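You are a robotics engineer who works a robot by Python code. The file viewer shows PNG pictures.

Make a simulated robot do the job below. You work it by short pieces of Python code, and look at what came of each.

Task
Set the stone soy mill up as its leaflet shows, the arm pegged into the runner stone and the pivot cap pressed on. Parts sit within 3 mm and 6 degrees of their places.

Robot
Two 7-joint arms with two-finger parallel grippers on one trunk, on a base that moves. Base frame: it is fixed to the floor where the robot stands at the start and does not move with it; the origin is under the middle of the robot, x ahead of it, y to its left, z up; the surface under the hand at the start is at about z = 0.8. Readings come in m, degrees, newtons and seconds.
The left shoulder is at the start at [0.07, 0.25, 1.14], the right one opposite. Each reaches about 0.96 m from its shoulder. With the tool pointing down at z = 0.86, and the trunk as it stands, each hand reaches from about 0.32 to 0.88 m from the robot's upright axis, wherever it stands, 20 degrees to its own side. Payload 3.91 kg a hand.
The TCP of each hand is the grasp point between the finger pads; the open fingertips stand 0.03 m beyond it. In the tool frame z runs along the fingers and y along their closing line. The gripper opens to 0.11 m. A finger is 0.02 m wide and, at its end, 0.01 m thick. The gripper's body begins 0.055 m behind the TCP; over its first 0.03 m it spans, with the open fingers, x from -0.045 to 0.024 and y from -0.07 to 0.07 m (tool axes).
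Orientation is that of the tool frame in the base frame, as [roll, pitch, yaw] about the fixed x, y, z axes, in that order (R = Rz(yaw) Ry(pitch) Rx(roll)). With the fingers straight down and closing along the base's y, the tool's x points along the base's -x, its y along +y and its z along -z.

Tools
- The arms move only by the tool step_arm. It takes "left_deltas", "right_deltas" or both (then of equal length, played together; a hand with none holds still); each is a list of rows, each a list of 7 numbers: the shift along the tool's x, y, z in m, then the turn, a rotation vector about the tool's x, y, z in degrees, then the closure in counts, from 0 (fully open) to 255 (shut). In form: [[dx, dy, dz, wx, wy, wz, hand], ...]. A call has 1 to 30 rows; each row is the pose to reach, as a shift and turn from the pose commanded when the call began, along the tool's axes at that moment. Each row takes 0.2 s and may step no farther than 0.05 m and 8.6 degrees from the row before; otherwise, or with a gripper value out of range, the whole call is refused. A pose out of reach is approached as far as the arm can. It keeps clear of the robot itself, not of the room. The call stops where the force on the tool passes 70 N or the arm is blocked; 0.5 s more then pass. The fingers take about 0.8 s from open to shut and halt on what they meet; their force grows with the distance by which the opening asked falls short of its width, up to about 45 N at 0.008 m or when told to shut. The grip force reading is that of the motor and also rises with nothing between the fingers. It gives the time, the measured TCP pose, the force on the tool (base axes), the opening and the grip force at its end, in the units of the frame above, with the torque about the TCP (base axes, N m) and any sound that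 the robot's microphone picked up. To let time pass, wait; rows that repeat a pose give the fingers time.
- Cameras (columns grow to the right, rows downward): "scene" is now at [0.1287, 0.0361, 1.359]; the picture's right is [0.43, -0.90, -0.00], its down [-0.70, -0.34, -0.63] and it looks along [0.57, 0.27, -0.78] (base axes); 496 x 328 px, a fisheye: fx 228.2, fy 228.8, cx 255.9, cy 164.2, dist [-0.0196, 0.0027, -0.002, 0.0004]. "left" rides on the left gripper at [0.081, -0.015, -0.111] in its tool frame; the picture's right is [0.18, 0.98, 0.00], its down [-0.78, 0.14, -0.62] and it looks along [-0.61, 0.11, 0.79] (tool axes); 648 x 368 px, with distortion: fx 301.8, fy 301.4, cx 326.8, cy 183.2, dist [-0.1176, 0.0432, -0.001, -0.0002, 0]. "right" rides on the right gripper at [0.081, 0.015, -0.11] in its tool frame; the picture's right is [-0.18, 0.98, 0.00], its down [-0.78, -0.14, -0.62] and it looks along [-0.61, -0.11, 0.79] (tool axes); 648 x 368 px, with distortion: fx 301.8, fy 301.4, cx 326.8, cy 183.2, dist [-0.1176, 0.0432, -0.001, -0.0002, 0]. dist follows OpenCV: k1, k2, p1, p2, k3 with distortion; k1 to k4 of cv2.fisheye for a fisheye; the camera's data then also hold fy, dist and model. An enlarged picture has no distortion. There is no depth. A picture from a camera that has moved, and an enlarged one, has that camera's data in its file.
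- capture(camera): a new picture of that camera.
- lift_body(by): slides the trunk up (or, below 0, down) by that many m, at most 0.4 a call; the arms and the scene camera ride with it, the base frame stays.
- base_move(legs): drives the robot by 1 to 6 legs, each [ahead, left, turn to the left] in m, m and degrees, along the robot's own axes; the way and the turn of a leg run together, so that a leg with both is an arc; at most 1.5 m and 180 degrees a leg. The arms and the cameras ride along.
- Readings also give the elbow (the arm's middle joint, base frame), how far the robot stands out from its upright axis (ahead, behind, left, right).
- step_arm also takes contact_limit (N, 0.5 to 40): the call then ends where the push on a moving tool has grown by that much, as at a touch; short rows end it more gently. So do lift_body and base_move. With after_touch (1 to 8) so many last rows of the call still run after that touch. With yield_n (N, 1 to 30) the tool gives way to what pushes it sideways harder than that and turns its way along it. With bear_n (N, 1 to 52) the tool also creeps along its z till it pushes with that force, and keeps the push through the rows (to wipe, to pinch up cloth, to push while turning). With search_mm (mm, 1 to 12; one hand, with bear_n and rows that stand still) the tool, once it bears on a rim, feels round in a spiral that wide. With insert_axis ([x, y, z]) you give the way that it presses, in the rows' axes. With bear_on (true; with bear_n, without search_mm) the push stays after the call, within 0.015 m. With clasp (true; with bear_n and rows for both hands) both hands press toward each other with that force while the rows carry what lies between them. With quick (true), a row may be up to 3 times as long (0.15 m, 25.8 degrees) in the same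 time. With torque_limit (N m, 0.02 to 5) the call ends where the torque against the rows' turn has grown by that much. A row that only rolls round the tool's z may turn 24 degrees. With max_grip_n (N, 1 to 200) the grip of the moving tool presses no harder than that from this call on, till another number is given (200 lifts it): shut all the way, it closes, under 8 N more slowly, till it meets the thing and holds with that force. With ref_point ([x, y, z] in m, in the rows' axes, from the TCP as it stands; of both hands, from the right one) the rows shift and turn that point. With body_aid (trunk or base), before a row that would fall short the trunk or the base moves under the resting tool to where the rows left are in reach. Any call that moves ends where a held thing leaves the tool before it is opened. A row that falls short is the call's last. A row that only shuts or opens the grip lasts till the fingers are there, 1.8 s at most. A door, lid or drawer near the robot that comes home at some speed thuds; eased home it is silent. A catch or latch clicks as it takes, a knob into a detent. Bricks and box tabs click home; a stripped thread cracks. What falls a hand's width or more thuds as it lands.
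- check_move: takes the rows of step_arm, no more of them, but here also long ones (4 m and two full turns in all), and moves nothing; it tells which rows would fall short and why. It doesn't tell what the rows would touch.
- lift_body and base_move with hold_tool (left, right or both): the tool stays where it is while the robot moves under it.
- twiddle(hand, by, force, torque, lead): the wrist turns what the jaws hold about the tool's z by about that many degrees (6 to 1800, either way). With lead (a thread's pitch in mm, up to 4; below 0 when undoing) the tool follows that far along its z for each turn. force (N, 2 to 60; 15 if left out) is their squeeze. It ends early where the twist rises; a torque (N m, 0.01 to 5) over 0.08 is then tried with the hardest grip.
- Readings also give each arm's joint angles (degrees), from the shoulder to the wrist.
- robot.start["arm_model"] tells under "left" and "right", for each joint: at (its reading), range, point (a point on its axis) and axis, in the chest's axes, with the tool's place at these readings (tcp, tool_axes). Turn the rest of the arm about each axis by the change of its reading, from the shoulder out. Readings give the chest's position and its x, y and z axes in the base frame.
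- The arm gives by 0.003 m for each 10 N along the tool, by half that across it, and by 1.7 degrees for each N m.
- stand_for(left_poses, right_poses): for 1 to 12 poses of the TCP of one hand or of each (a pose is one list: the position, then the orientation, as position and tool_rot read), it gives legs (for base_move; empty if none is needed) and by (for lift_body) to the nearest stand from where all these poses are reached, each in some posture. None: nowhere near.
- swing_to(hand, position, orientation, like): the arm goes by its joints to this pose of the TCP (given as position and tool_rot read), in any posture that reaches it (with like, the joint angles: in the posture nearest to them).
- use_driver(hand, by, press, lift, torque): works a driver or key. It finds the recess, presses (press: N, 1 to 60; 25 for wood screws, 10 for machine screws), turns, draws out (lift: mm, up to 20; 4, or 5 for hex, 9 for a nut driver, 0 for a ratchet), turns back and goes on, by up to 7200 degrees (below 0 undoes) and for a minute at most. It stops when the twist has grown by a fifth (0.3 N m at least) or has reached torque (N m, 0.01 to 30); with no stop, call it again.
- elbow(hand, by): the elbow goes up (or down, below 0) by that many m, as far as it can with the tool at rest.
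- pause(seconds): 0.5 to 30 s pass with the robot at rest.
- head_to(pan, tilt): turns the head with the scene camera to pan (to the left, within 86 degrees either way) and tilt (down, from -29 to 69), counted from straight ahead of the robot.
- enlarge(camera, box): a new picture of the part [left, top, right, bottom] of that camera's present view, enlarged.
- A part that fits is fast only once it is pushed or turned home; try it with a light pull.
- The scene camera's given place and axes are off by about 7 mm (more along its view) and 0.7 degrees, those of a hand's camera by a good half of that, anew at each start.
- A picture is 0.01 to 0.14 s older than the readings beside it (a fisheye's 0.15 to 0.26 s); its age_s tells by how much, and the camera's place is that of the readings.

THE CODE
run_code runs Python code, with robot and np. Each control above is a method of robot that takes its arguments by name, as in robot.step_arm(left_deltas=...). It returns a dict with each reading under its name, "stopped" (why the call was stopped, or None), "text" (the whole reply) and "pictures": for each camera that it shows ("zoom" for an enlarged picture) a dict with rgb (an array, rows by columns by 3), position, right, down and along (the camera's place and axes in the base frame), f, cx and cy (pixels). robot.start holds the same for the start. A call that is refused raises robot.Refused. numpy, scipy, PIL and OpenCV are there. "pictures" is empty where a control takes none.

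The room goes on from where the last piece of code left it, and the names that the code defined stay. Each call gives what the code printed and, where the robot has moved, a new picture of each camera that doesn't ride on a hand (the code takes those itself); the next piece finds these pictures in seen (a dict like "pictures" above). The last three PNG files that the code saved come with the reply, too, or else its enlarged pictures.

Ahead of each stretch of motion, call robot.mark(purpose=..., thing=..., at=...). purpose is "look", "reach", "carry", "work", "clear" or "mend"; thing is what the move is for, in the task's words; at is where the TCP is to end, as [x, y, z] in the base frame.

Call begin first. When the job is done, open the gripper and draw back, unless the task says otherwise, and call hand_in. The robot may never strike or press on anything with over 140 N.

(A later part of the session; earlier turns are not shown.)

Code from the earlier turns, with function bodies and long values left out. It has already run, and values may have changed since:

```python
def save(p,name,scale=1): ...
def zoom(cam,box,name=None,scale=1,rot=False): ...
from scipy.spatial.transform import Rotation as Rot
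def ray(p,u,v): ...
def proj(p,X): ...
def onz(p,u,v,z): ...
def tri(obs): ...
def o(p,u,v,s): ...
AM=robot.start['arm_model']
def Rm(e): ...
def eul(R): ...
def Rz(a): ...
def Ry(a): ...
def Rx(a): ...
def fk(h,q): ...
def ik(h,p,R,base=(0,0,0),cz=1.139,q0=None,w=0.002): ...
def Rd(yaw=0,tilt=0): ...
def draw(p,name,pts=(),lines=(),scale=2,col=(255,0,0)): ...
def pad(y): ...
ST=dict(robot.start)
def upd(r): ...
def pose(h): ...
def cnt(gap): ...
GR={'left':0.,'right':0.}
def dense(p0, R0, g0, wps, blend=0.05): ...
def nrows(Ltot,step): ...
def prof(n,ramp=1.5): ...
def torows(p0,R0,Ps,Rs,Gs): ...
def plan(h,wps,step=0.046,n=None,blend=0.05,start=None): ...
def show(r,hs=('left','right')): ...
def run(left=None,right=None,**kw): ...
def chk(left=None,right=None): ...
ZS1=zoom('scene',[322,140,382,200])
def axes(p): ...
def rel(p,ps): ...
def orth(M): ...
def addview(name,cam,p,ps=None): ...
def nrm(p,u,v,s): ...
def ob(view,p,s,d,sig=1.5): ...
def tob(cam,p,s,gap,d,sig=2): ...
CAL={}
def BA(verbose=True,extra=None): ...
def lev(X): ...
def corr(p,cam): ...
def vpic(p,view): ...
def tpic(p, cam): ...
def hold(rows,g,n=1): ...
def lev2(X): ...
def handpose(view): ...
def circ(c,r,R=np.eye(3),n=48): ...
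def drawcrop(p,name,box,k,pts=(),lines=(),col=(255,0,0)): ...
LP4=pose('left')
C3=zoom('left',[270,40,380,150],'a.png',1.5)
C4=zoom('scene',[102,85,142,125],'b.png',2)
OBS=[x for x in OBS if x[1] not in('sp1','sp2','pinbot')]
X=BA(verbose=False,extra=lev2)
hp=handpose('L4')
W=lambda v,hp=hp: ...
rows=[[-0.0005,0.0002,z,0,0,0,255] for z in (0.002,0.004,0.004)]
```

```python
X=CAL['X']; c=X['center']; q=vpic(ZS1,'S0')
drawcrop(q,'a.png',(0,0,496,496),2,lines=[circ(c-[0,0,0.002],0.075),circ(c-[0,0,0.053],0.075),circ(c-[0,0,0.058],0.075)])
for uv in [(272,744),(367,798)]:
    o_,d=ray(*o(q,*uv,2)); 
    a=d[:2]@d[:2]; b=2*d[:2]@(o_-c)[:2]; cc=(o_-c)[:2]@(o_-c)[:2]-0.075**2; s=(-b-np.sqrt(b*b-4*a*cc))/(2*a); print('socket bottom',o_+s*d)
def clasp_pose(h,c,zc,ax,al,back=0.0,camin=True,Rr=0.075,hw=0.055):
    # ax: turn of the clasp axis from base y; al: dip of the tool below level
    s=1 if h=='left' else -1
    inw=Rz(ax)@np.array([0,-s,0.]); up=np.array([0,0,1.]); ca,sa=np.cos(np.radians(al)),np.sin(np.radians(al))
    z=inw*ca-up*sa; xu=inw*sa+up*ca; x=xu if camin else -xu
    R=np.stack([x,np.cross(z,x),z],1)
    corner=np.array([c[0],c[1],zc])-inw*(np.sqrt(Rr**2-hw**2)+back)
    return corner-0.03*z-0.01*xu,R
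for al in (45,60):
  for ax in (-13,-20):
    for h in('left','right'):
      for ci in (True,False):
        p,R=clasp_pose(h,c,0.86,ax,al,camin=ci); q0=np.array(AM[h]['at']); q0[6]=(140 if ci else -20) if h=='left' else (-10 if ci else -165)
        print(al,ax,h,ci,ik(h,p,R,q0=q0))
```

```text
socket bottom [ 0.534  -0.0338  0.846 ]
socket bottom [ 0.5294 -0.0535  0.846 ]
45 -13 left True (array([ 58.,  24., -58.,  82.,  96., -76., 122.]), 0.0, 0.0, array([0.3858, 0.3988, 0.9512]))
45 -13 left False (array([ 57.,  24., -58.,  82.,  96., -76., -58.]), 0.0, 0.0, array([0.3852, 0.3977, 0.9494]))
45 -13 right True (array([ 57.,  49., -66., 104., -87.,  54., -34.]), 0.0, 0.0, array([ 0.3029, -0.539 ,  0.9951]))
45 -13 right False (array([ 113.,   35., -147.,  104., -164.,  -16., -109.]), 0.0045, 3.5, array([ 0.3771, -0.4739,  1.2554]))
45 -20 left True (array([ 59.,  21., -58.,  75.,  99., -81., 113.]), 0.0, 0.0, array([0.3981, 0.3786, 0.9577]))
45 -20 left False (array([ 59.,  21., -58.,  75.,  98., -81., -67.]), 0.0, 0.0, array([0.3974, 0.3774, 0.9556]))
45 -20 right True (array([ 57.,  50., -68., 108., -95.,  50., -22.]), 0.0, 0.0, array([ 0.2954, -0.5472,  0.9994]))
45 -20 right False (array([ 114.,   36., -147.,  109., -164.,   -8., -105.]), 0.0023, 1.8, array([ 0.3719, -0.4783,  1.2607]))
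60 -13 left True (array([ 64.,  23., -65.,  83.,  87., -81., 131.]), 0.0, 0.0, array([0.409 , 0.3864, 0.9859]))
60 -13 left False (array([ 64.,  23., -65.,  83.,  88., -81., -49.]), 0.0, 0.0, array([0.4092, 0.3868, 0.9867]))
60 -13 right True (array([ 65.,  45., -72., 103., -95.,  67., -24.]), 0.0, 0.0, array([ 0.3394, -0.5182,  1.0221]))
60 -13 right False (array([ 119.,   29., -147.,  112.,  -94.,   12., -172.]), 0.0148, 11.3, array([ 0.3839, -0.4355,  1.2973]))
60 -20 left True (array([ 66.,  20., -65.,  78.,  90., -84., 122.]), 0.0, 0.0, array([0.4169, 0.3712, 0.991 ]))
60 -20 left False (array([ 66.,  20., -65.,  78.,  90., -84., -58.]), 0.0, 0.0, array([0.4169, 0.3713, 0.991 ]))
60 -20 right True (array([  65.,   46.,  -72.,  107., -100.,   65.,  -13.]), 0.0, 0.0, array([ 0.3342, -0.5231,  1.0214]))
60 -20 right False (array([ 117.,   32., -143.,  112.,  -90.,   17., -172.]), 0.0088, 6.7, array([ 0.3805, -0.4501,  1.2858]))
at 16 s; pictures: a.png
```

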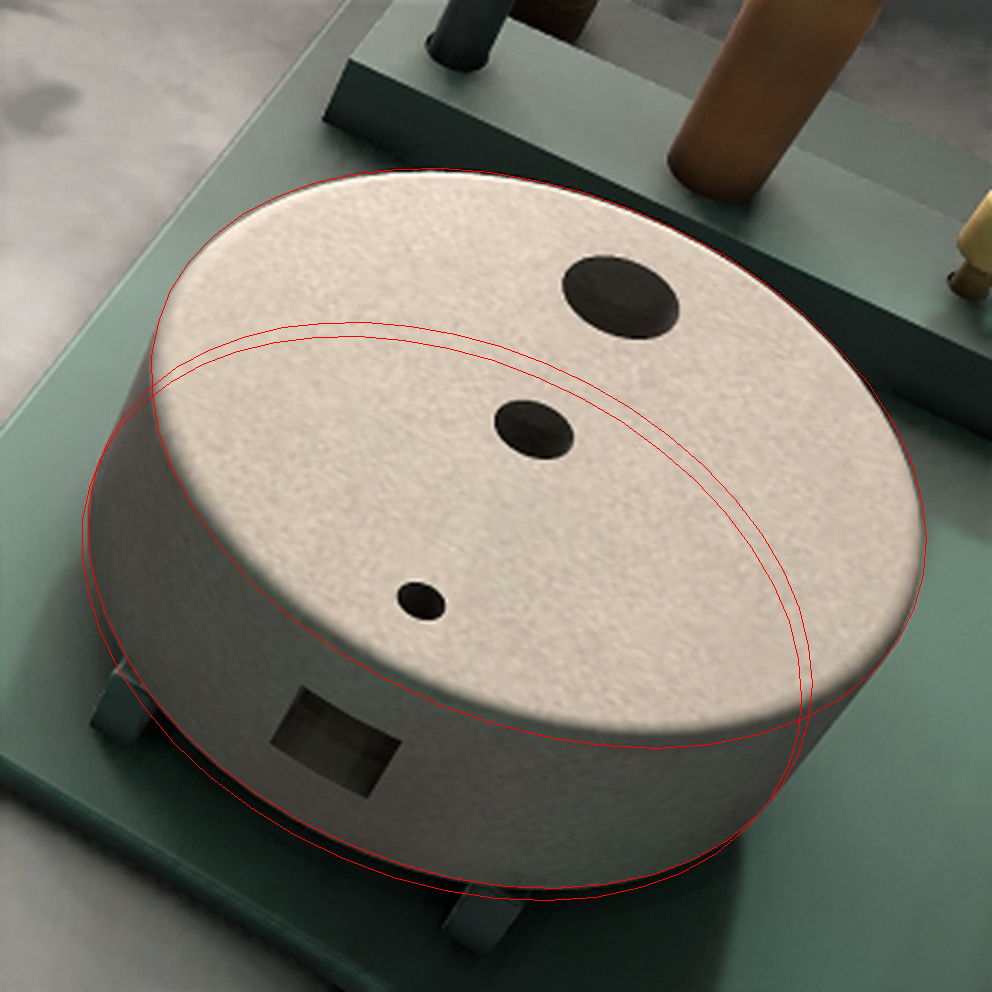

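```python
LA=X['leafBR']; Lu=X['leafBL']-LA; Lu[2]=0; Lw=np.linalg.norm(Lu)+0.005; Lu/=np.linalg.norm(Lu)
Lv=X['lpin']-LA; Lv-=Lu*(Lv@Lu); Lv/=np.linalg.norm(Lv); Lh=0.325
print('leaflet',LA,Lu,Lv,Lw,LA+Lv*Lh,LA+Lv*Lh+Lu*Lw)
def dleaf(Pt):
    d=np.atleast_2d(Pt)-LA; a=np.clip(d@Lu,0,Lw); b=np.clip(d@Lv,0,Lh)
    return np.linalg.norm(d-a[:,None]*Lu-b[:,None]*Lv,axis=1)
HP=np.array([[x,y,z] for x in(-0.045,0.024) for y in(-0.075,0,0.075) for z in(-0.055,-0.085,-0.12)]+[[x,y,z] for x in(-0.01,0.01) for y in(-0.068,0.068) for z in(0.03,-0.01)]+[[0.105,y,z] for y in(-0.04,0.04) for z in(-0.09,-0.14)])
def clear(h,rows,base=(0,0,0),start=None,q=None,verbose=False):
    p0,R0=start or pose(h); q=np.array(ST[h+'_joint angles'] if q is None else q); out=[]
    for r_ in rows:
        p=p0+R0@np.array(r_[:3]); R=R0@Rot.from_rotvec(np.radians(r_[3:6])).as_matrix()
        q,e1,e2,el=ik(h,p,R,base,q0=q); w=p-0.19*R[:,2]
        fa=el+np.linspace(0,1,10)[:,None]*(w-el)
        out.append((dleaf(p+HP@R.T).min(),dleaf(fa).min()-0.06))
        if verbose: print(p,q,e1,np.round(out[-1],3))
    return np.array(out).min(0),q
AX,AL,ZC=-18,55,0.859
cR=X['center'].copy()
pl,Rl=clasp_pose('left',cR,ZC,AX,AL,0.012); pr,Rr_=clasp_pose('right',cR,ZC,AX,AL,0.012)
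pl2,_=clasp_pose('left',cR,ZC+0.06,AX,AL,0.025); pr2,_=clasp_pose('right',cR,ZC+0.06,AX,AL,0.025)
p0,R0_=pose('left'); g_=GR['left']; GR['left']=cnt(0.035)
wl=[(p0+[0,0,0.085],R0_),([0.46,0.6,1.05],Rd(38),0),([0.47,0.25,1.03],Rot.from_matrix(Rd(55)).as_matrix()@Rot.from_rotvec([0,np.radians(15),0]).as_matrix()),([0.57,0.06,0.99],Rl),(pl2,Rl),(pl,Rl)]
rl=plan('left',wl); print(len(rl)); print(Rl[:,2],wl[2][1][:,2]); GR['left']=g_
rr=plan('right',[([0.54,-0.19,1.02],Rr_),(pr2,Rr_),(pr,Rr_)],n=len(rl))
print(clear('left',rl,verbose=True),clear('right',rr))
chk(left=rl,right=rr)
cM=X['bed']+[0,0,0.055]
for h in('left','right'):
    p,R=clasp_pose(h,cM,cM[2]-0.024,AX+19.4,AL); print(h,dleaf(p+HP@R.T).min(),ik(h,p,R,(-0.085,0.76,8),q0=[60,30,-65,90,90,-80,130] if h=='left' else [60,45,-70,100,-95,65,-20]))
```

```text
leaflet [0.5447 0.2496 0.8052] [-0.1098  0.994   0.    ] [0.5014 0.0554 0.8634] 0.42017009539759625 [0.7077 0.2676 1.0858] [0.6616 0.6852 1.0858]
24
[-0.1772 -0.5455 -0.8192] [-0.1485 -0.212  -0.9659]
[0.4895 0.8096 0.9781] [ 77.  78. -66.  54.  82. -97.   5.] 0.0 [0.091 0.168]
[0.4893 0.8083 1.0185] [  81.   78.  -65.   54.   79. -102.    5.] 0.0 [0.1   0.185]
[0.4865 0.7886 1.0439] [  83.   79.  -64.   59.   79. -106.    9.] 0.0 [0.096 0.192]
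[0.4808 0.7476 1.0481] [  82.   82.  -64.   69.   83. -106.   19.] 0.0 [0.085 0.185]
[0.4745 0.7029 1.0487] [  81.   85.  -65.   79.   86. -106.   28.] 0.0 [0.09  0.182]
[0.4682 0.6583 1.0492] [  80.   86.  -65.   88.   89. -105.   37.] 0.0 [0.098 0.188]
[0.463  0.6136 1.0494] [  80.   87.  -65.   95.   91. -105.   46.] 0.0 [0.106 0.196]
[0.4612 0.5688 1.0481] [  80.   86.  -65.  101.   93. -106.   55.] 0.0 [0.11  0.198]
[0.4622 0.5238 1.0456] [  80.   83.  -65.  105.   96. -106.   64.] 0.0 [0.111 0.196]
[0.4635 0.4788 1.0431] [  80.   80.  -65.  108.   99. -106.   73.] 0.0 [0.112 0.194]
[0.4647 0.4338 1.0405] [  80.   77.  -65.  111.  101. -106.   82.] 0.0 [0.113 0.191]
[0.466  0.3889 1.0379] [  80.   73.  -65.  113.  103. -105.   91.] 0.0 [0.114 0.189]
[0.4673 0.3439 1.0354] [  80.   69.  -65.  115.  105. -104.   99.] 0.0 [0.114 0.187]
[0.4686 0.2989 1.0328] [  80.   64.  -66.  116.  106. -102.  107.] 0.0 [0.115 0.184]
[0.4745 0.2553 1.0289] [  80.   58.  -67.  116.  106. -100.  114.] 0.0 [0.112 0.178]
[0.489  0.2142 1.0224] [ 79.  53. -67. 113. 107. -96. 120.] 0.0 [0.101 0.16 ]
[0.5095 0.175  1.0142] [ 78.  48. -67. 109. 106. -93. 123.] 0.0 [0.098 0.137]
[0.5301 0.1357 1.0059] [ 77.  43. -67. 105. 106. -89. 127.] 0.0 [0.099 0.117]
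[0.5508 0.0965 0.9977] [ 75.  39. -67. 101. 105. -85. 129.] 0.0 [0.11  0.104]
[0.5751 0.0647 0.9842] [ 74.  34. -67.  95. 105. -82. 130.] 0.0 [0.122 0.084]
[0.6062 0.0466 0.9611] [ 73.  30. -69.  88. 103. -81. 126.] 0.0 [0.121 0.062]
[0.631 0.035 0.93 ] [ 72.  26. -70.  81. 102. -80. 122.] 0.0 [0.117 0.043]
[0.6323 0.0263 0.8918] [ 69.  25. -71.  79. 100. -77. 120.] 0.0 [0.115 0.034]
[0.6314 0.0235 0.8778] [ 68.  25. -72.  79.  99. -76. 120.] 0.0 [0.115 0.03 ]
(array([0.0852, 0.0303]), array([ 68.,  25., -72.,  79.,  99., -76., 120.])) (array([0.3538, 0.4611]), array([ 66.,  50., -76., 107., -95.,  57., -20.]))
every row is in reach
left 0.18875294122899744 (array([ 65.,  31., -60.,  96.,  92., -80., 142.]), 0.0, 0.0, array([0.2398, 1.2506, 1.0031]))
right 0.02242396947719662 (array([ 68.,  43., -66., 106., -88.,  71., -26.]), 0.0, 0.0, array([0.3329, 0.3025, 1.0322]))
at 16 s; pictures: scene
```

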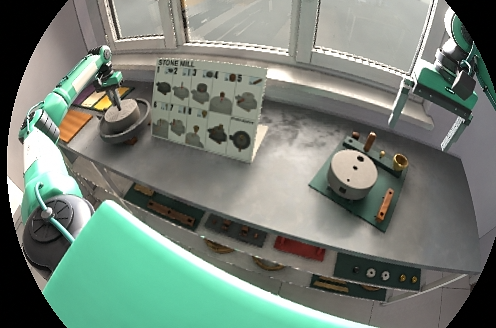

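```python
robot.mark(purpose='clear',thing='pivot pin',at=[0.4895,0.8096,1.04])
r=run(left=[[0,0,-0.002,0,0,0,round(cnt(0.035))]])
p0,R0_=pose('left')
rl=plan('left',[(p0+[0,0,0.085],R0_)]+wl[1:5])
rr=plan('right',[([0.54,-0.19,1.02],Rr_),(pr2,Rr_)],n=len(rl))
robot.mark(purpose='reach',thing='runner stone',at=list(map(float,pl)))
r=run(left=rl,right=rr)
LP5=pose('left'); RP5=pose('right')
L5=robot.capture(camera='left')['pictures']['left']; R5=robot.capture(camera='right')['pictures']['right']
save(L5,'a.png',1.5); save(R5,'b.png',1.5); D0=zoom('scene',[102,80,147,125],'c.png',2)
print(pl2,eul(Rl),pr2,eul(Rr_))
```

```text
t 16.7 stopped: None
  left [0.4913, 0.8096, 0.9578] [-179.7, 0.0, -149.7] F [-0.1, 0.1, -0.7] T [-0.03, 0.0, 0.04] gap 0.0351 0.0 q [72.7, 79.9, -67.3, 56.7, 84.7, -92.8, 6.3] el [0.1556, 0.6396, 1.1351]
  # left joints allow a turn about the tool's z of: [170.0, -160.0]
t 22.4 stopped: None
  left [0.6325, 0.0362, 0.9316] [179.8, -35.0, -108.0] F [0.2, -0.2, 0.0] T [-0.03, -0.01, 0.01] gap 0.1096 0.1 q [72.2, 27.1, -71.0, 82.4, 102.1, -78.8, 122.3] el [0.4201, 0.4161, 1.0462]
  right [0.5705, -0.1593, 0.9368] [-180.0, -35.1, 72.0] F [-0.4, 0.4, 0.9] T [-0.04, 0.01, 0.0] gap 0.1099 0.1 q [80.5, 54.4, -86.8, 111.7, -86.4, 54.0, -18.4] el [0.3151, -0.5647, 1.111]
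  # left joints allow a turn about the tool's z of: [290.0, -50.0]
  # right joints allow a turn about the tool's z of: [190.0, -150.0]
[0.6354 0.0358 0.9378] [-180.  -35. -108.] [ 0.5727 -0.157   0.9378] [180. -35.  72.]
at 22 s; pictures: scene, a.png, b.png, c.png
```

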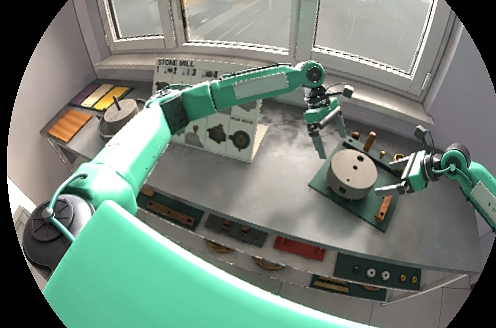

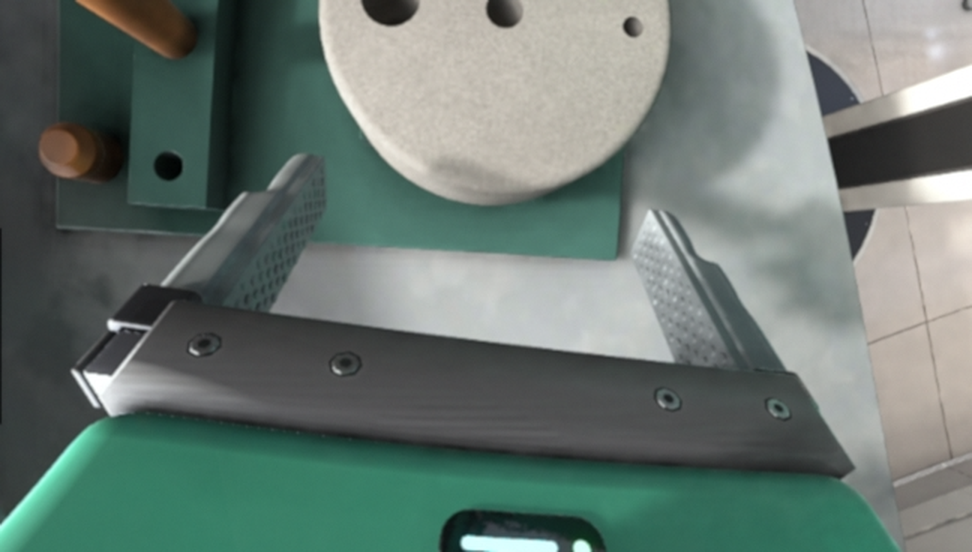

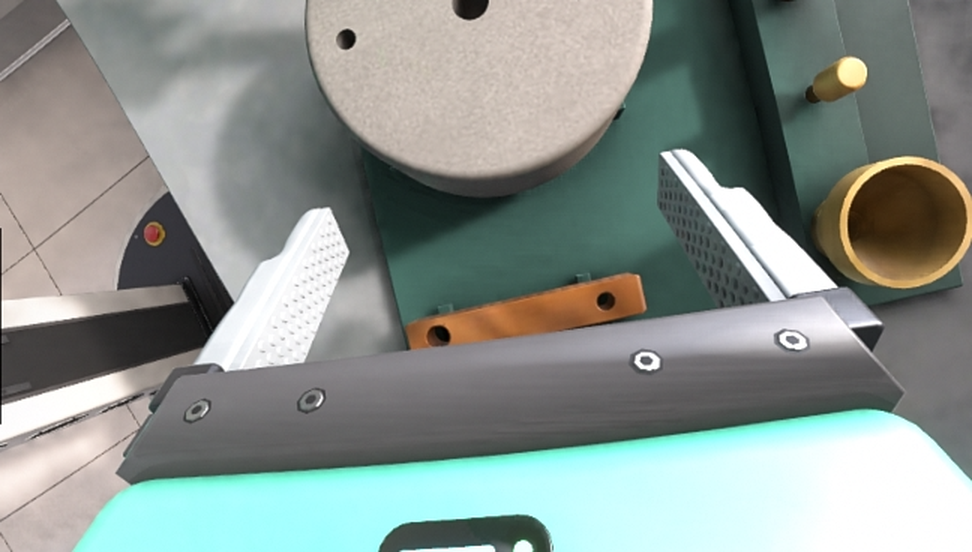

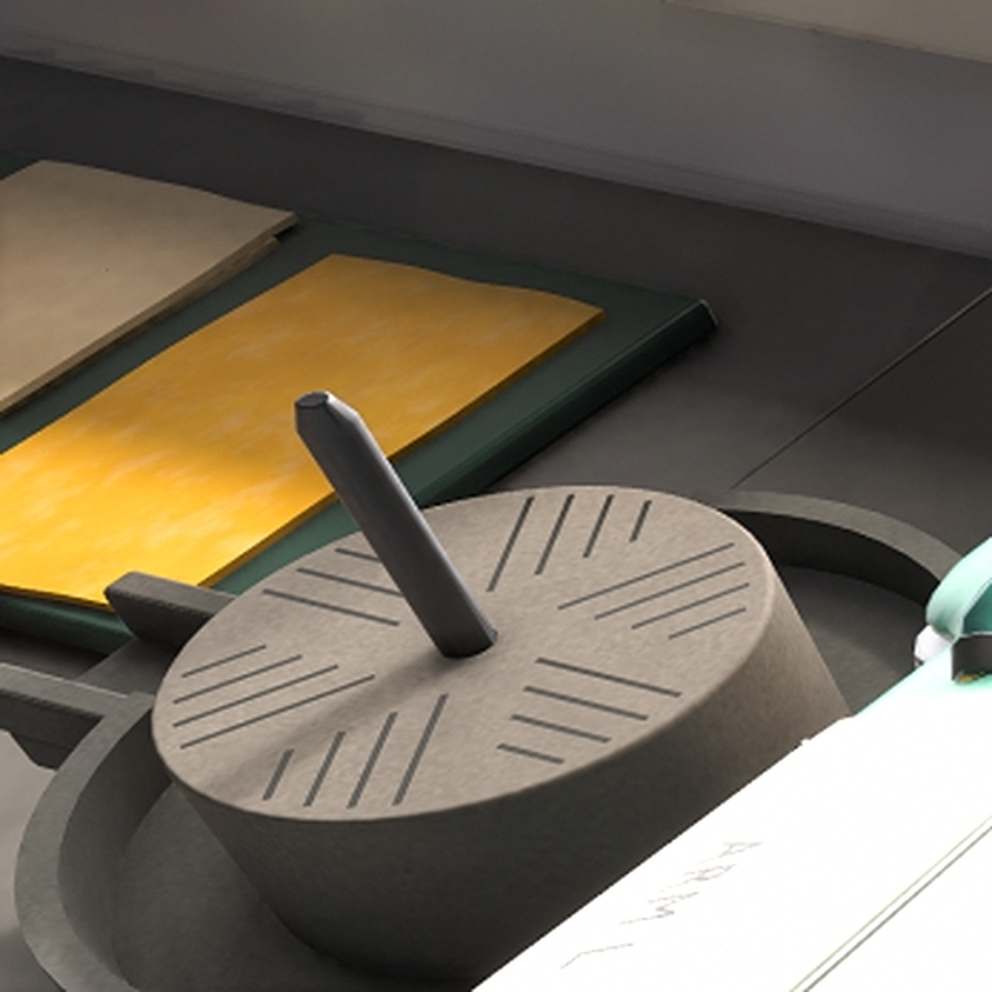

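```python
E1=zoom('left',[230,0,450,60],'a.png',1.5); E2=zoom('right',[210,0,340,50],'b.png',1.5); E3=zoom('right',[265,170,440,240],'c.png',1.5)
```

```text
at 22 s; pictures: a.png, b.png, c.png
```

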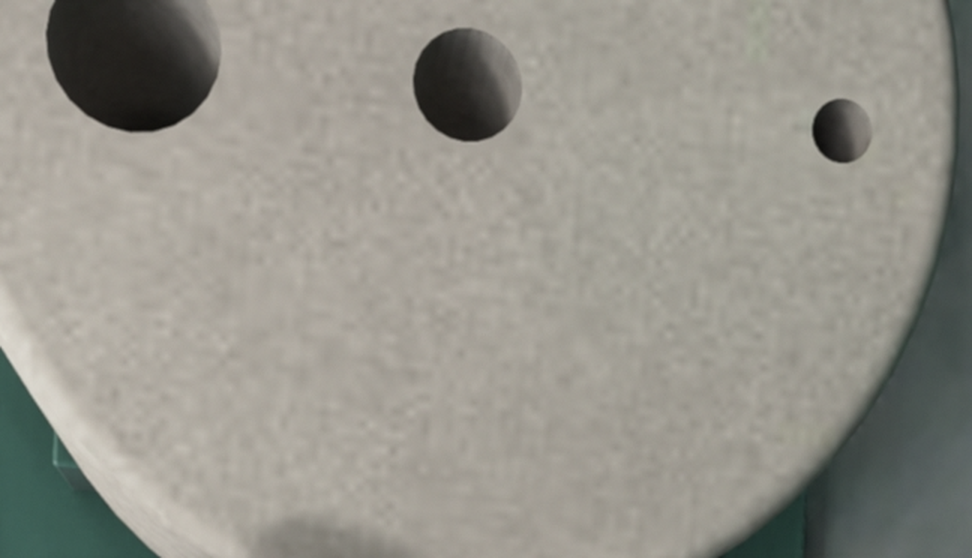

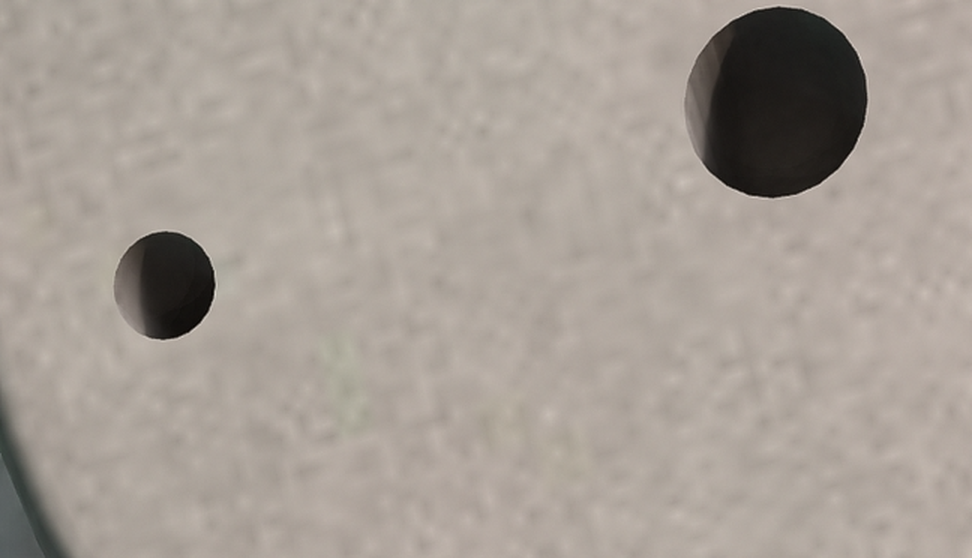

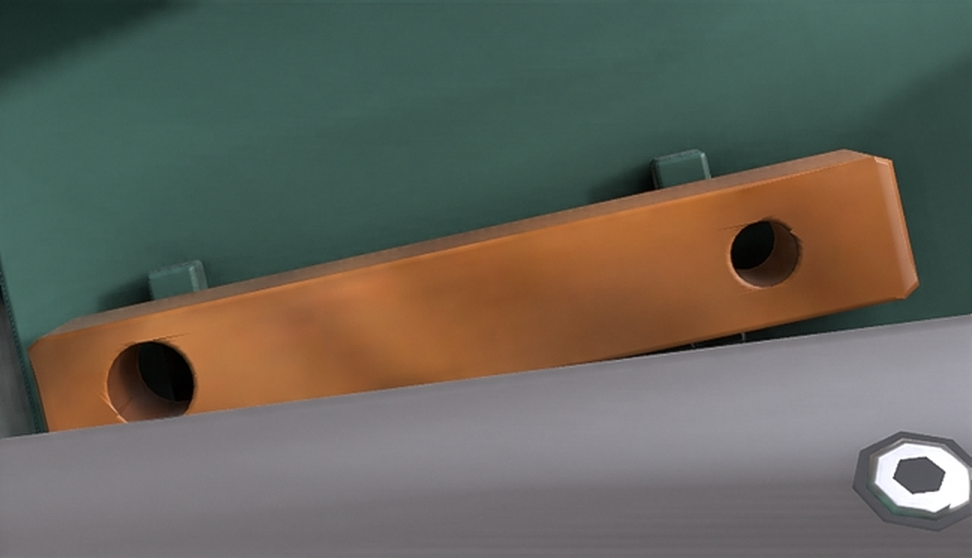

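```python
E4=zoom('left',[15,60,155,150],'a.png',1.5); E5=zoom('right',[520,25,648,200],'b.png',1.5)
```

```text
at 22 s; pictures: a.png, b.png
```

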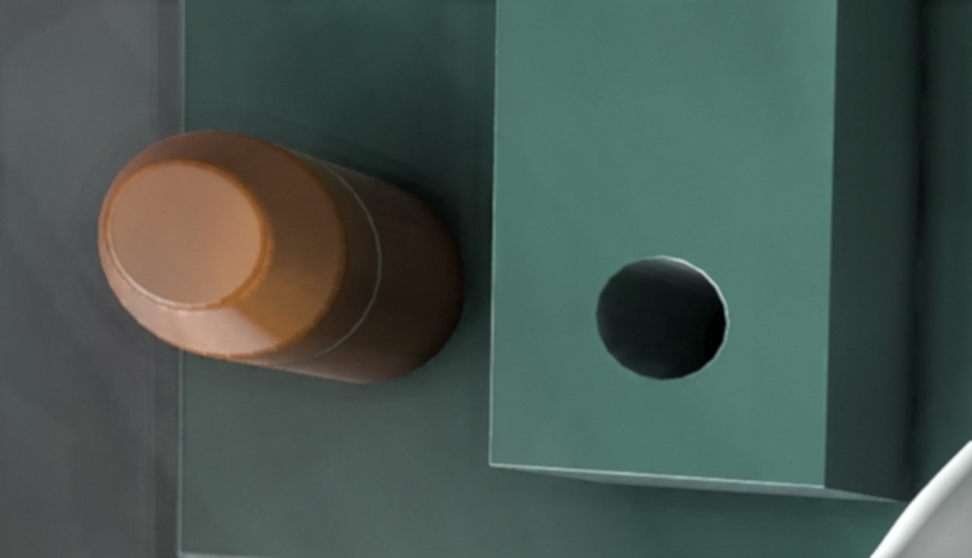

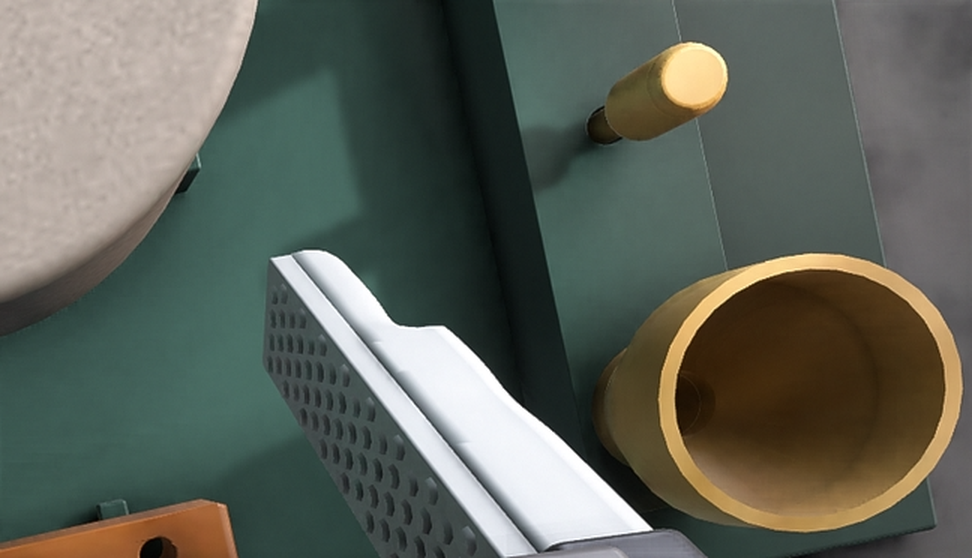

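```python
addview('L5','left',L5,LP5); addview('R5','right',R5,RP5)
ob('L5',E1,1.5,dict(center=(467.5,84.5),peghole=(842,130.5)))
ob('L5',E4,1.5,dict(captop=(186,233),pinhole=(662.5,317),rackBL=(490,464),rackFL=(824,487)),2.5)
ob('R5',E2,1.5,dict(center=(776,102),peghole=(164.5,285.5)),2.5)
ob('R5',E3,1.5,dict(armsmall=(765.5,252.5),armbig=(152,383)))
ob('R5',E5,1.5,dict(pegtop=(694,75),hopper=(811,391.5)))
X=BA(extra=lev2)
hl=handpose('L5'); hr=handpose('R5'); print(hl[0],eul(hl[1]),hr[0],eul(hr[1]))
def dia(p,view,s,a,b,z):
    q=vpic(p,view); return round(float(np.linalg.norm(onz(*o(q,*a,s),z)-onz(*o(q,*b,s),z))),4)
zc=X['center'][2]
print('center',dia(E1,'L5',1.5,(413,84),(522,84),zc),'peg',dia(E1,'L5',1.5,(812,130),(872,130),zc),'feed',dia(E1,'L5',1.5,(46,42),(221,48),zc))
za=X['armbig'][2]
print('armsmall',dia(E3,'R5',1.5,(729,252),(802,252),za),'armbig',dia(E3,'R5',1.5,(107,385),(197,382),za),'armw',dia(E3,'R5',1.5,(874,157),(903,299),za))
q=vpic(E3,'R5'); print('arm ends',onz(*o(q,905,225,1.5),za-0.001),onz(*o(q,39,398,1.5),za-0.001))
print('hopper',dia(E5,'R5',1.5,(659,400),(963,385),X['hopper'][2]),'cap',dia(E4,'L5',1.5,(215,130),(230,357),X['captop'][2]-0.004))
```

```text
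left [0.001  0.0016 0.0049] [ 0.0248 -0.0508  0.0815]
right [-0.0018  0.0024  0.0066] [0.0911 0.1639 0.0066]
scene [0.0032 0.0005 0.0057] [ 0.4068  0.1393 -0.1958]
finger [-0.0002  0.0009 -0.0006] rms 0.4596578513739349
L0 [ 0.0003 -0.0002  0.0002] [-0.0158 -0.0082  0.0143]
L1 [-0.0001 -0.0001 -0.0002] [ 0.0322  0.0001 -0.0061]
R0 [-0.      0.0005 -0.    ] [0.0305 0.0082 0.0078]
S0 [-0.0001 -0.     -0.    ] [0.0003 0.0036 0.0137]
L2 [0.0003 0.0004 0.0001] [-0.0238 -0.006   0.0107]
L3 [-0.0004  0.0001 -0.0001] [0.0025 0.0153 0.0095]
S1 [ 0.0001 -0.      0.    ] [-0.0009 -0.0099 -0.0127]
L4 [ 0.0003 -0.0001  0.0001] [ 0.0005 -0.0072 -0.0119]
L5 [-0.     -0.      0.0002] [-0.0044 -0.003  -0.0129]
R5 [-0.0004 -0.0007 -0.0002] [-0.0169  0.0152 -0.0016]
tool res [ 0.  -0.1  0.1 -0.1 -0.5 -0.   0.   0.2 -0.2  0.   0.4  0.2  0.1  0.  -0.3 -0.5 -0.2 -0.3  0.   0.8  0.1  0.4  0.  -1. ]
armbig [ 0.517  -0.1825  0.8365]
armsmall [ 0.603  -0.203   0.8366]
bed [0.4923 0.8112 0.904 ]
captop [ 0.8232 -0.0512  0.8347]
center [ 0.6043 -0.0604  0.8833]
feed [ 0.6488 -0.0709  0.8834]
g1bi [0.5003 0.8419 0.9039]
g1bo [0.4958 0.8801 0.9041]
g1i [0.49   0.8346 0.9041]
g1o [0.4849 0.8802 0.9039]
g2i [0.471  0.8206 0.904 ]
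g2o [0.4291 0.8393 0.9041]
g3i [0.4737 0.7976 0.9041]
g4i [0.4951 0.7883 0.9037]
g4o [0.4996 0.7425 0.9041]
g5i [0.514  0.8022 0.904 ]
g5o [0.556  0.7835 0.9041]
handletop [ 0.7599 -0.0974  0.9073]
hopper [ 0.7305 -0.2239  0.8699]
lcap [0.6227 0.3848 0.9837]
leafBL [0.4991 0.6619 0.807 ]
leafBR [0.5449 0.2496 0.8057]
lpin [0.6231 0.5467 0.9956]
peghole [ 0.5509 -0.0477  0.8833]
pegtop [ 0.7456 -0.1553  0.8589]
pinhole [ 0.7737 -0.034   0.8317]
pintop [ 0.7742 -0.0342  0.9093]
rackBL [ 0.7989 -0.0194  0.8299]
rackFL [ 0.7599 -0.0104  0.831 ]
sockTL [ 0.5347 -0.0334  0.8665]
sockTR [ 0.5298 -0.0535  0.8668]
[0.6327 0.0359 0.9324] [ 179.77    -35.009  -108.0542] [ 0.5713 -0.1602  0.9365] [-179.9179  -35.1352   71.9149]
center 0.0154 peg 0.009 feed 0.0234
armsmall 0.0098 armbig 0.0132 armw 0.0199
arm ends [ 0.6215 -0.208   0.8355] [ 0.5007 -0.1774  0.8355]
hopper 0.0561 cap 0.0275
at 22 s; pictures: none, as the robot has not moved
```

```python
cR=X['center'].copy(); ZC=0.859
pl,Rl=clasp_pose('left',cR,ZC,AX,AL,0.006); pr,Rr_=clasp_pose('right',cR,ZC,AX,AL,0.006)
rl=plan('left',[(pl,Rl)],n=4,start=hl); rr=plan('right',[(pr,Rr_)],n=4,start=hr)
r=run(left=rl,right=rr)
print(pl,pr)
G0=zoom('scene',[295,115,415,235],'a.png',2)
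G1=robot.capture(camera='left')['pictures']['left']; G2=robot.capture(camera='right')['pictures']['right']
save(G1,'b.png',1.5); save(G2,'c.png',1.5)
```

```text
t 24.0 stopped: None
  left [0.6279, 0.018, 0.8792] [179.8, -35.0, -108.0] F [-0.8, -0.2, -0.4] T [-0.01, -0.01, -0.01] gap 0.1096 0.0 q [68.7, 25.2, -73.6, 80.7, 99.5, -74.4, 120.7] el [0.4164, 0.4021, 1.0215]
  right [0.5781, -0.1354, 0.8786] [-180.0, -35.1, 72.0] F [0.2, 0.0, 0.9] T [0.0, 0.01, -0.02] gap 0.1099 0.0 q [75.4, 50.0, -89.0, 108.3, -92.3, 49.2, -17.3] el [0.3358, -0.5447, 1.0819]
  # left joints allow a turn about the tool's z of: [290.0, -50.0]
  # right joints allow a turn about the tool's z of: [190.0, -150.0]
[0.6297 0.018  0.8778] [ 0.5788 -0.1387  0.8778]
at 24 s; pictures: scene, a.png, b.png, c.png
```

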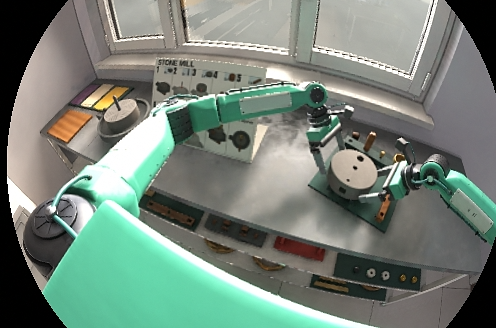

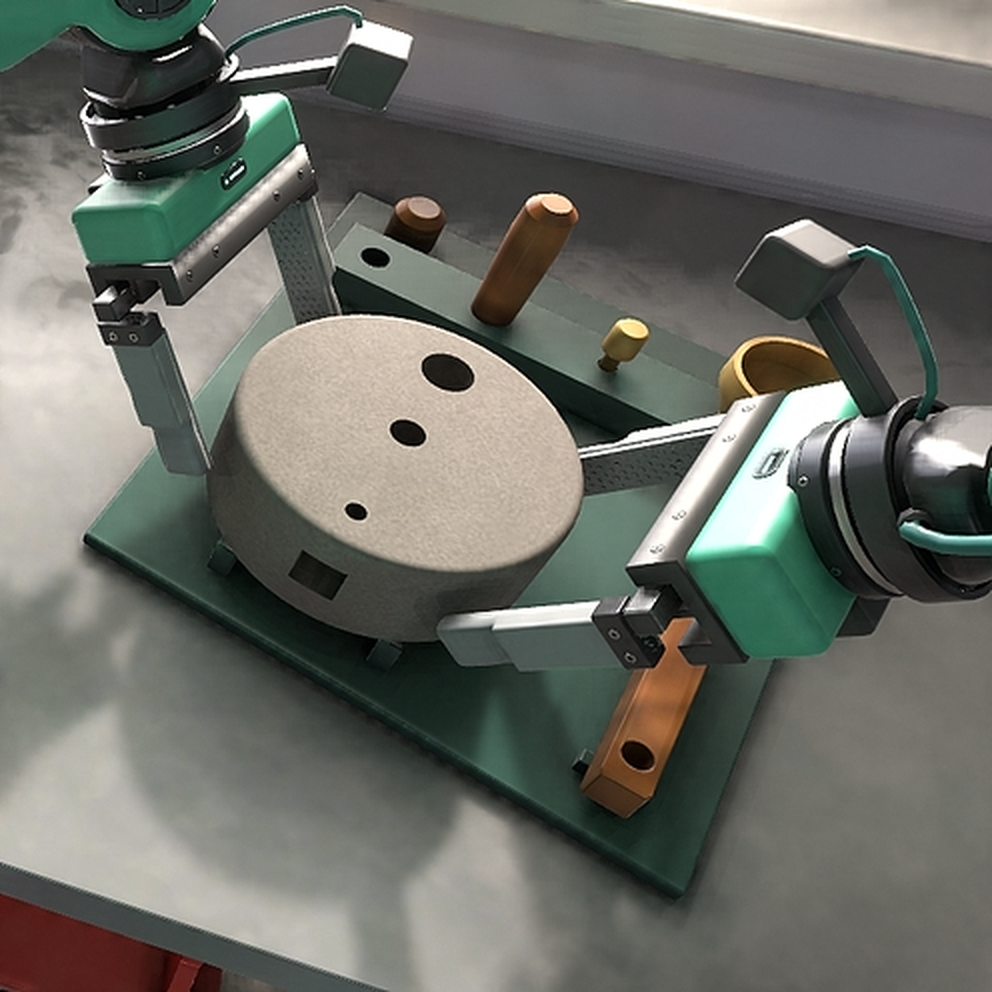

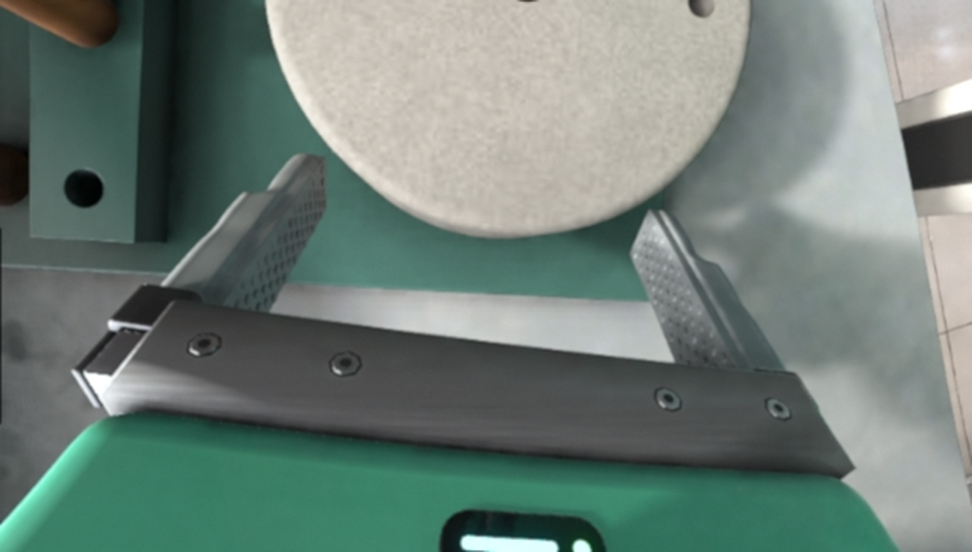

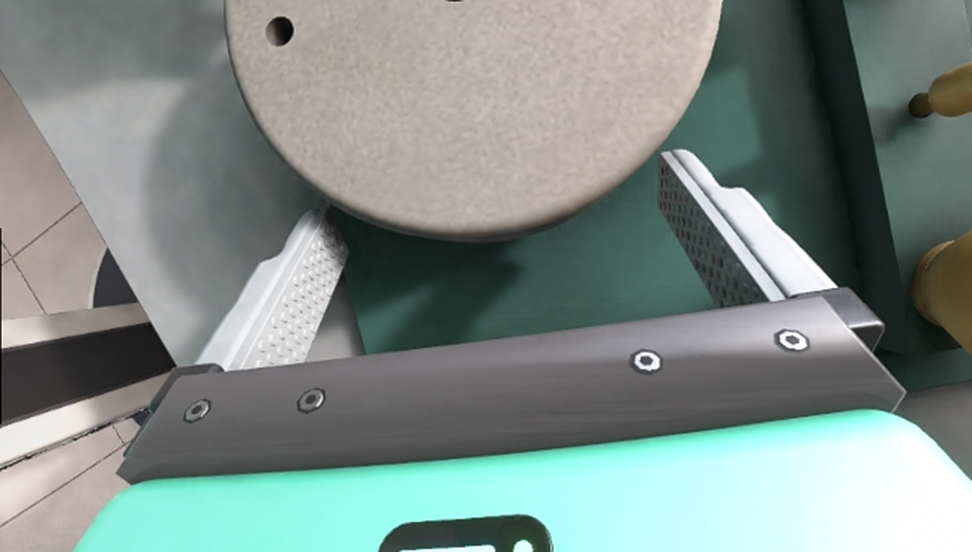

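```python
z0=[[0,0,0,0,0,0,0]]*2
pr_,RR=pose('right'); mid=cR-[0,0,0.0275]
r=run(left=z0,right=z0,bear_n=35,clasp=True,ref_point=list(map(float,RR.T@(mid-pr_))))
G0=zoom('scene',[295,115,415,235],'a.png',2)
G1=robot.capture(camera='left')['pictures']['left']; G2=robot.capture(camera='right')['pictures']['right']
save(G1,'b.png',1.5); save(G2,'c.png',1.5)
```

```text
t 24.7 stopped: None
  left [0.6274, 0.0118, 0.8796] [179.6, -34.6, -107.7] F [3.9, 13.1, -0.3] T [0.25, -0.08, -0.05] gap 0.1101 1.2 q [68.9, 24.5, -73.8, 80.7, 98.8, -74.3, 121.7] el [0.4176, 0.3987, 1.021]
  right [0.5792, -0.1315, 0.8788] [180.0, -34.6, 71.5] F [-6.0, -17.8, 2.1] T [-0.35, 0.09, -0.09] gap 0.1099 0.4 q [75.8, 49.1, -89.1, 107.9, -93.2, 49.8, -15.8] el [0.3387, -0.5364, 1.0822]
  # left joints allow a turn about the tool's z of: [290.0, -50.0]
  # right joints allow a turn about the tool's z of: [190.0, -150.0]
at 25 s; pictures: scene, a.png, b.png, c.png
```

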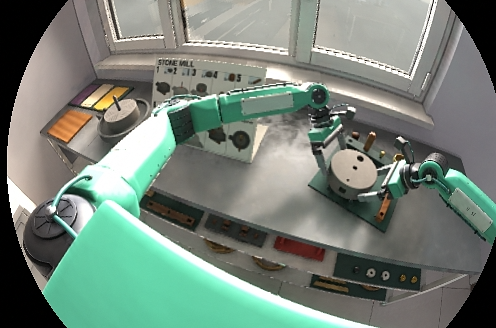

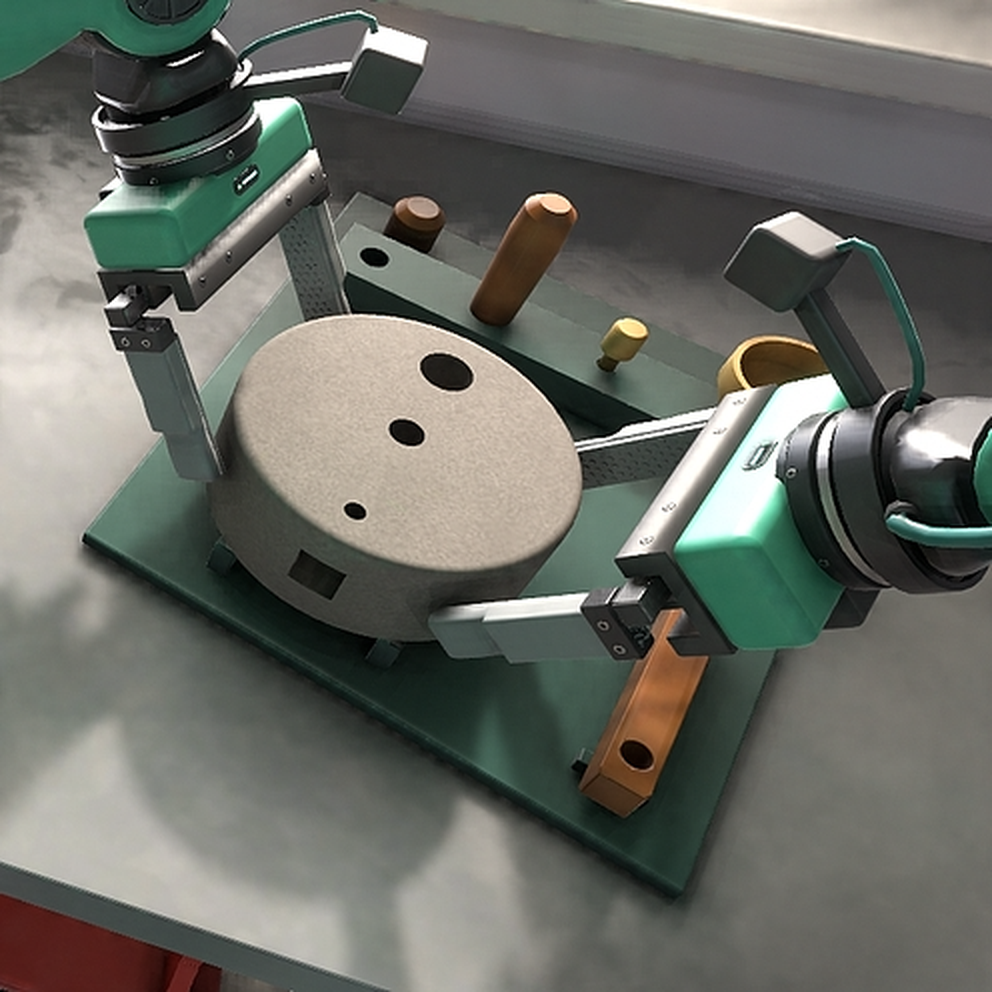

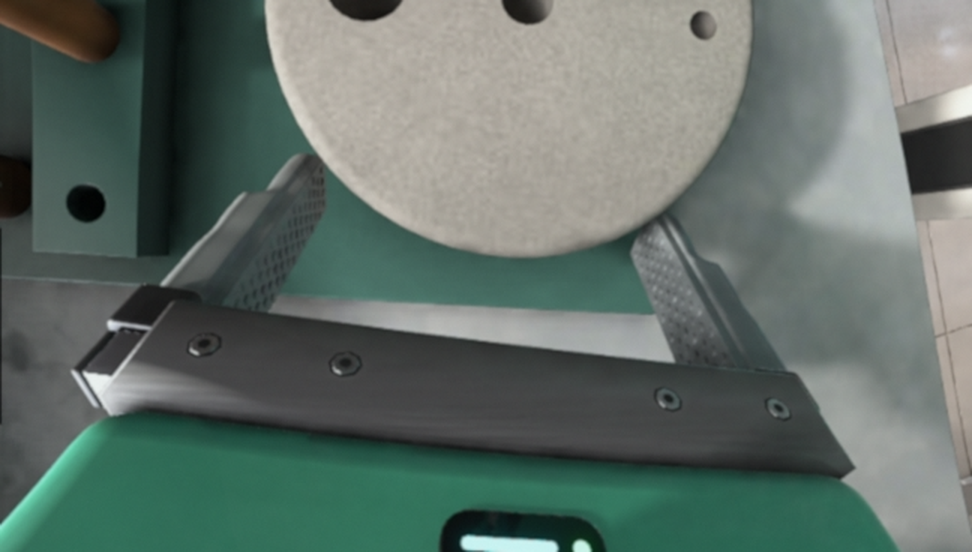

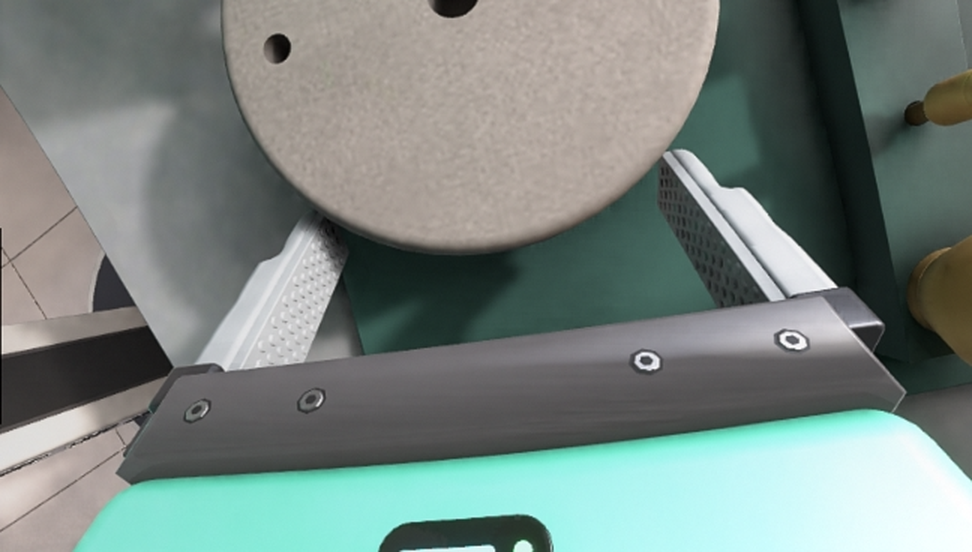

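```python
def duo(seq,c):
    # seq: list of (shift, yaw) of the held thing about point c; rows for each hand
    out=[]
    for h in('left','right'):
        p0,R0=pose(h)
        out.append(torows(p0,R0,[c+np.array(d)+Rz(a)@(p0-c) for d,a in seq],[Rz(a)@R0 for d,a in seq],[0]*len(seq)))
    return out
robot.mark(purpose='carry',thing='runner stone',at=[0.492,0.89,0.955])
rl,rr=duo([([0,0,z],0) for z in (0,0,0,0,0.003,0.008,0.014,0.02,0.024)],mid)
r=run(left=rl,right=rr,bear_n=35,clasp=True)
G0=zoom('scene',[295,115,415,235],'a.png',2)
G3=robot.capture(camera='left')['pictures']['left']; G4=robot.capture(camera='right')['pictures']['right']
save(G3,'b.png',1.5); save(G4,'c.png',1.5)
```

```text
t 27.0 stopped: None
  left [0.6281, 0.0129, 0.8981] [179.2, -32.7, -107.3] F [11.4, 33.1, -11.4] T [0.9, -0.29, -0.12] gap 0.1101 1.0 q [70.9, 24.5, -73.6, 82.0, 98.2, -76.4, 124.5] el [0.4259, 0.3992, 1.0365]
  right [0.5812, -0.1293, 0.8963] [-179.4, -32.5, 71.6] F [-10.5, -33.9, -13.4] T [-0.94, 0.33, 0.11] gap 0.11 0.4 q [77.9, 48.4, -88.5, 108.3, -92.2, 53.6, -14.5] el [0.3429, -0.5396, 1.0934]
  # left joints allow a turn about the tool's z of: [290.0, -50.0]
  # right joints allow a turn about the tool's z of: [180.0, -150.0]
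at 27 s; pictures: scene, a.png, b.png, c.png
```

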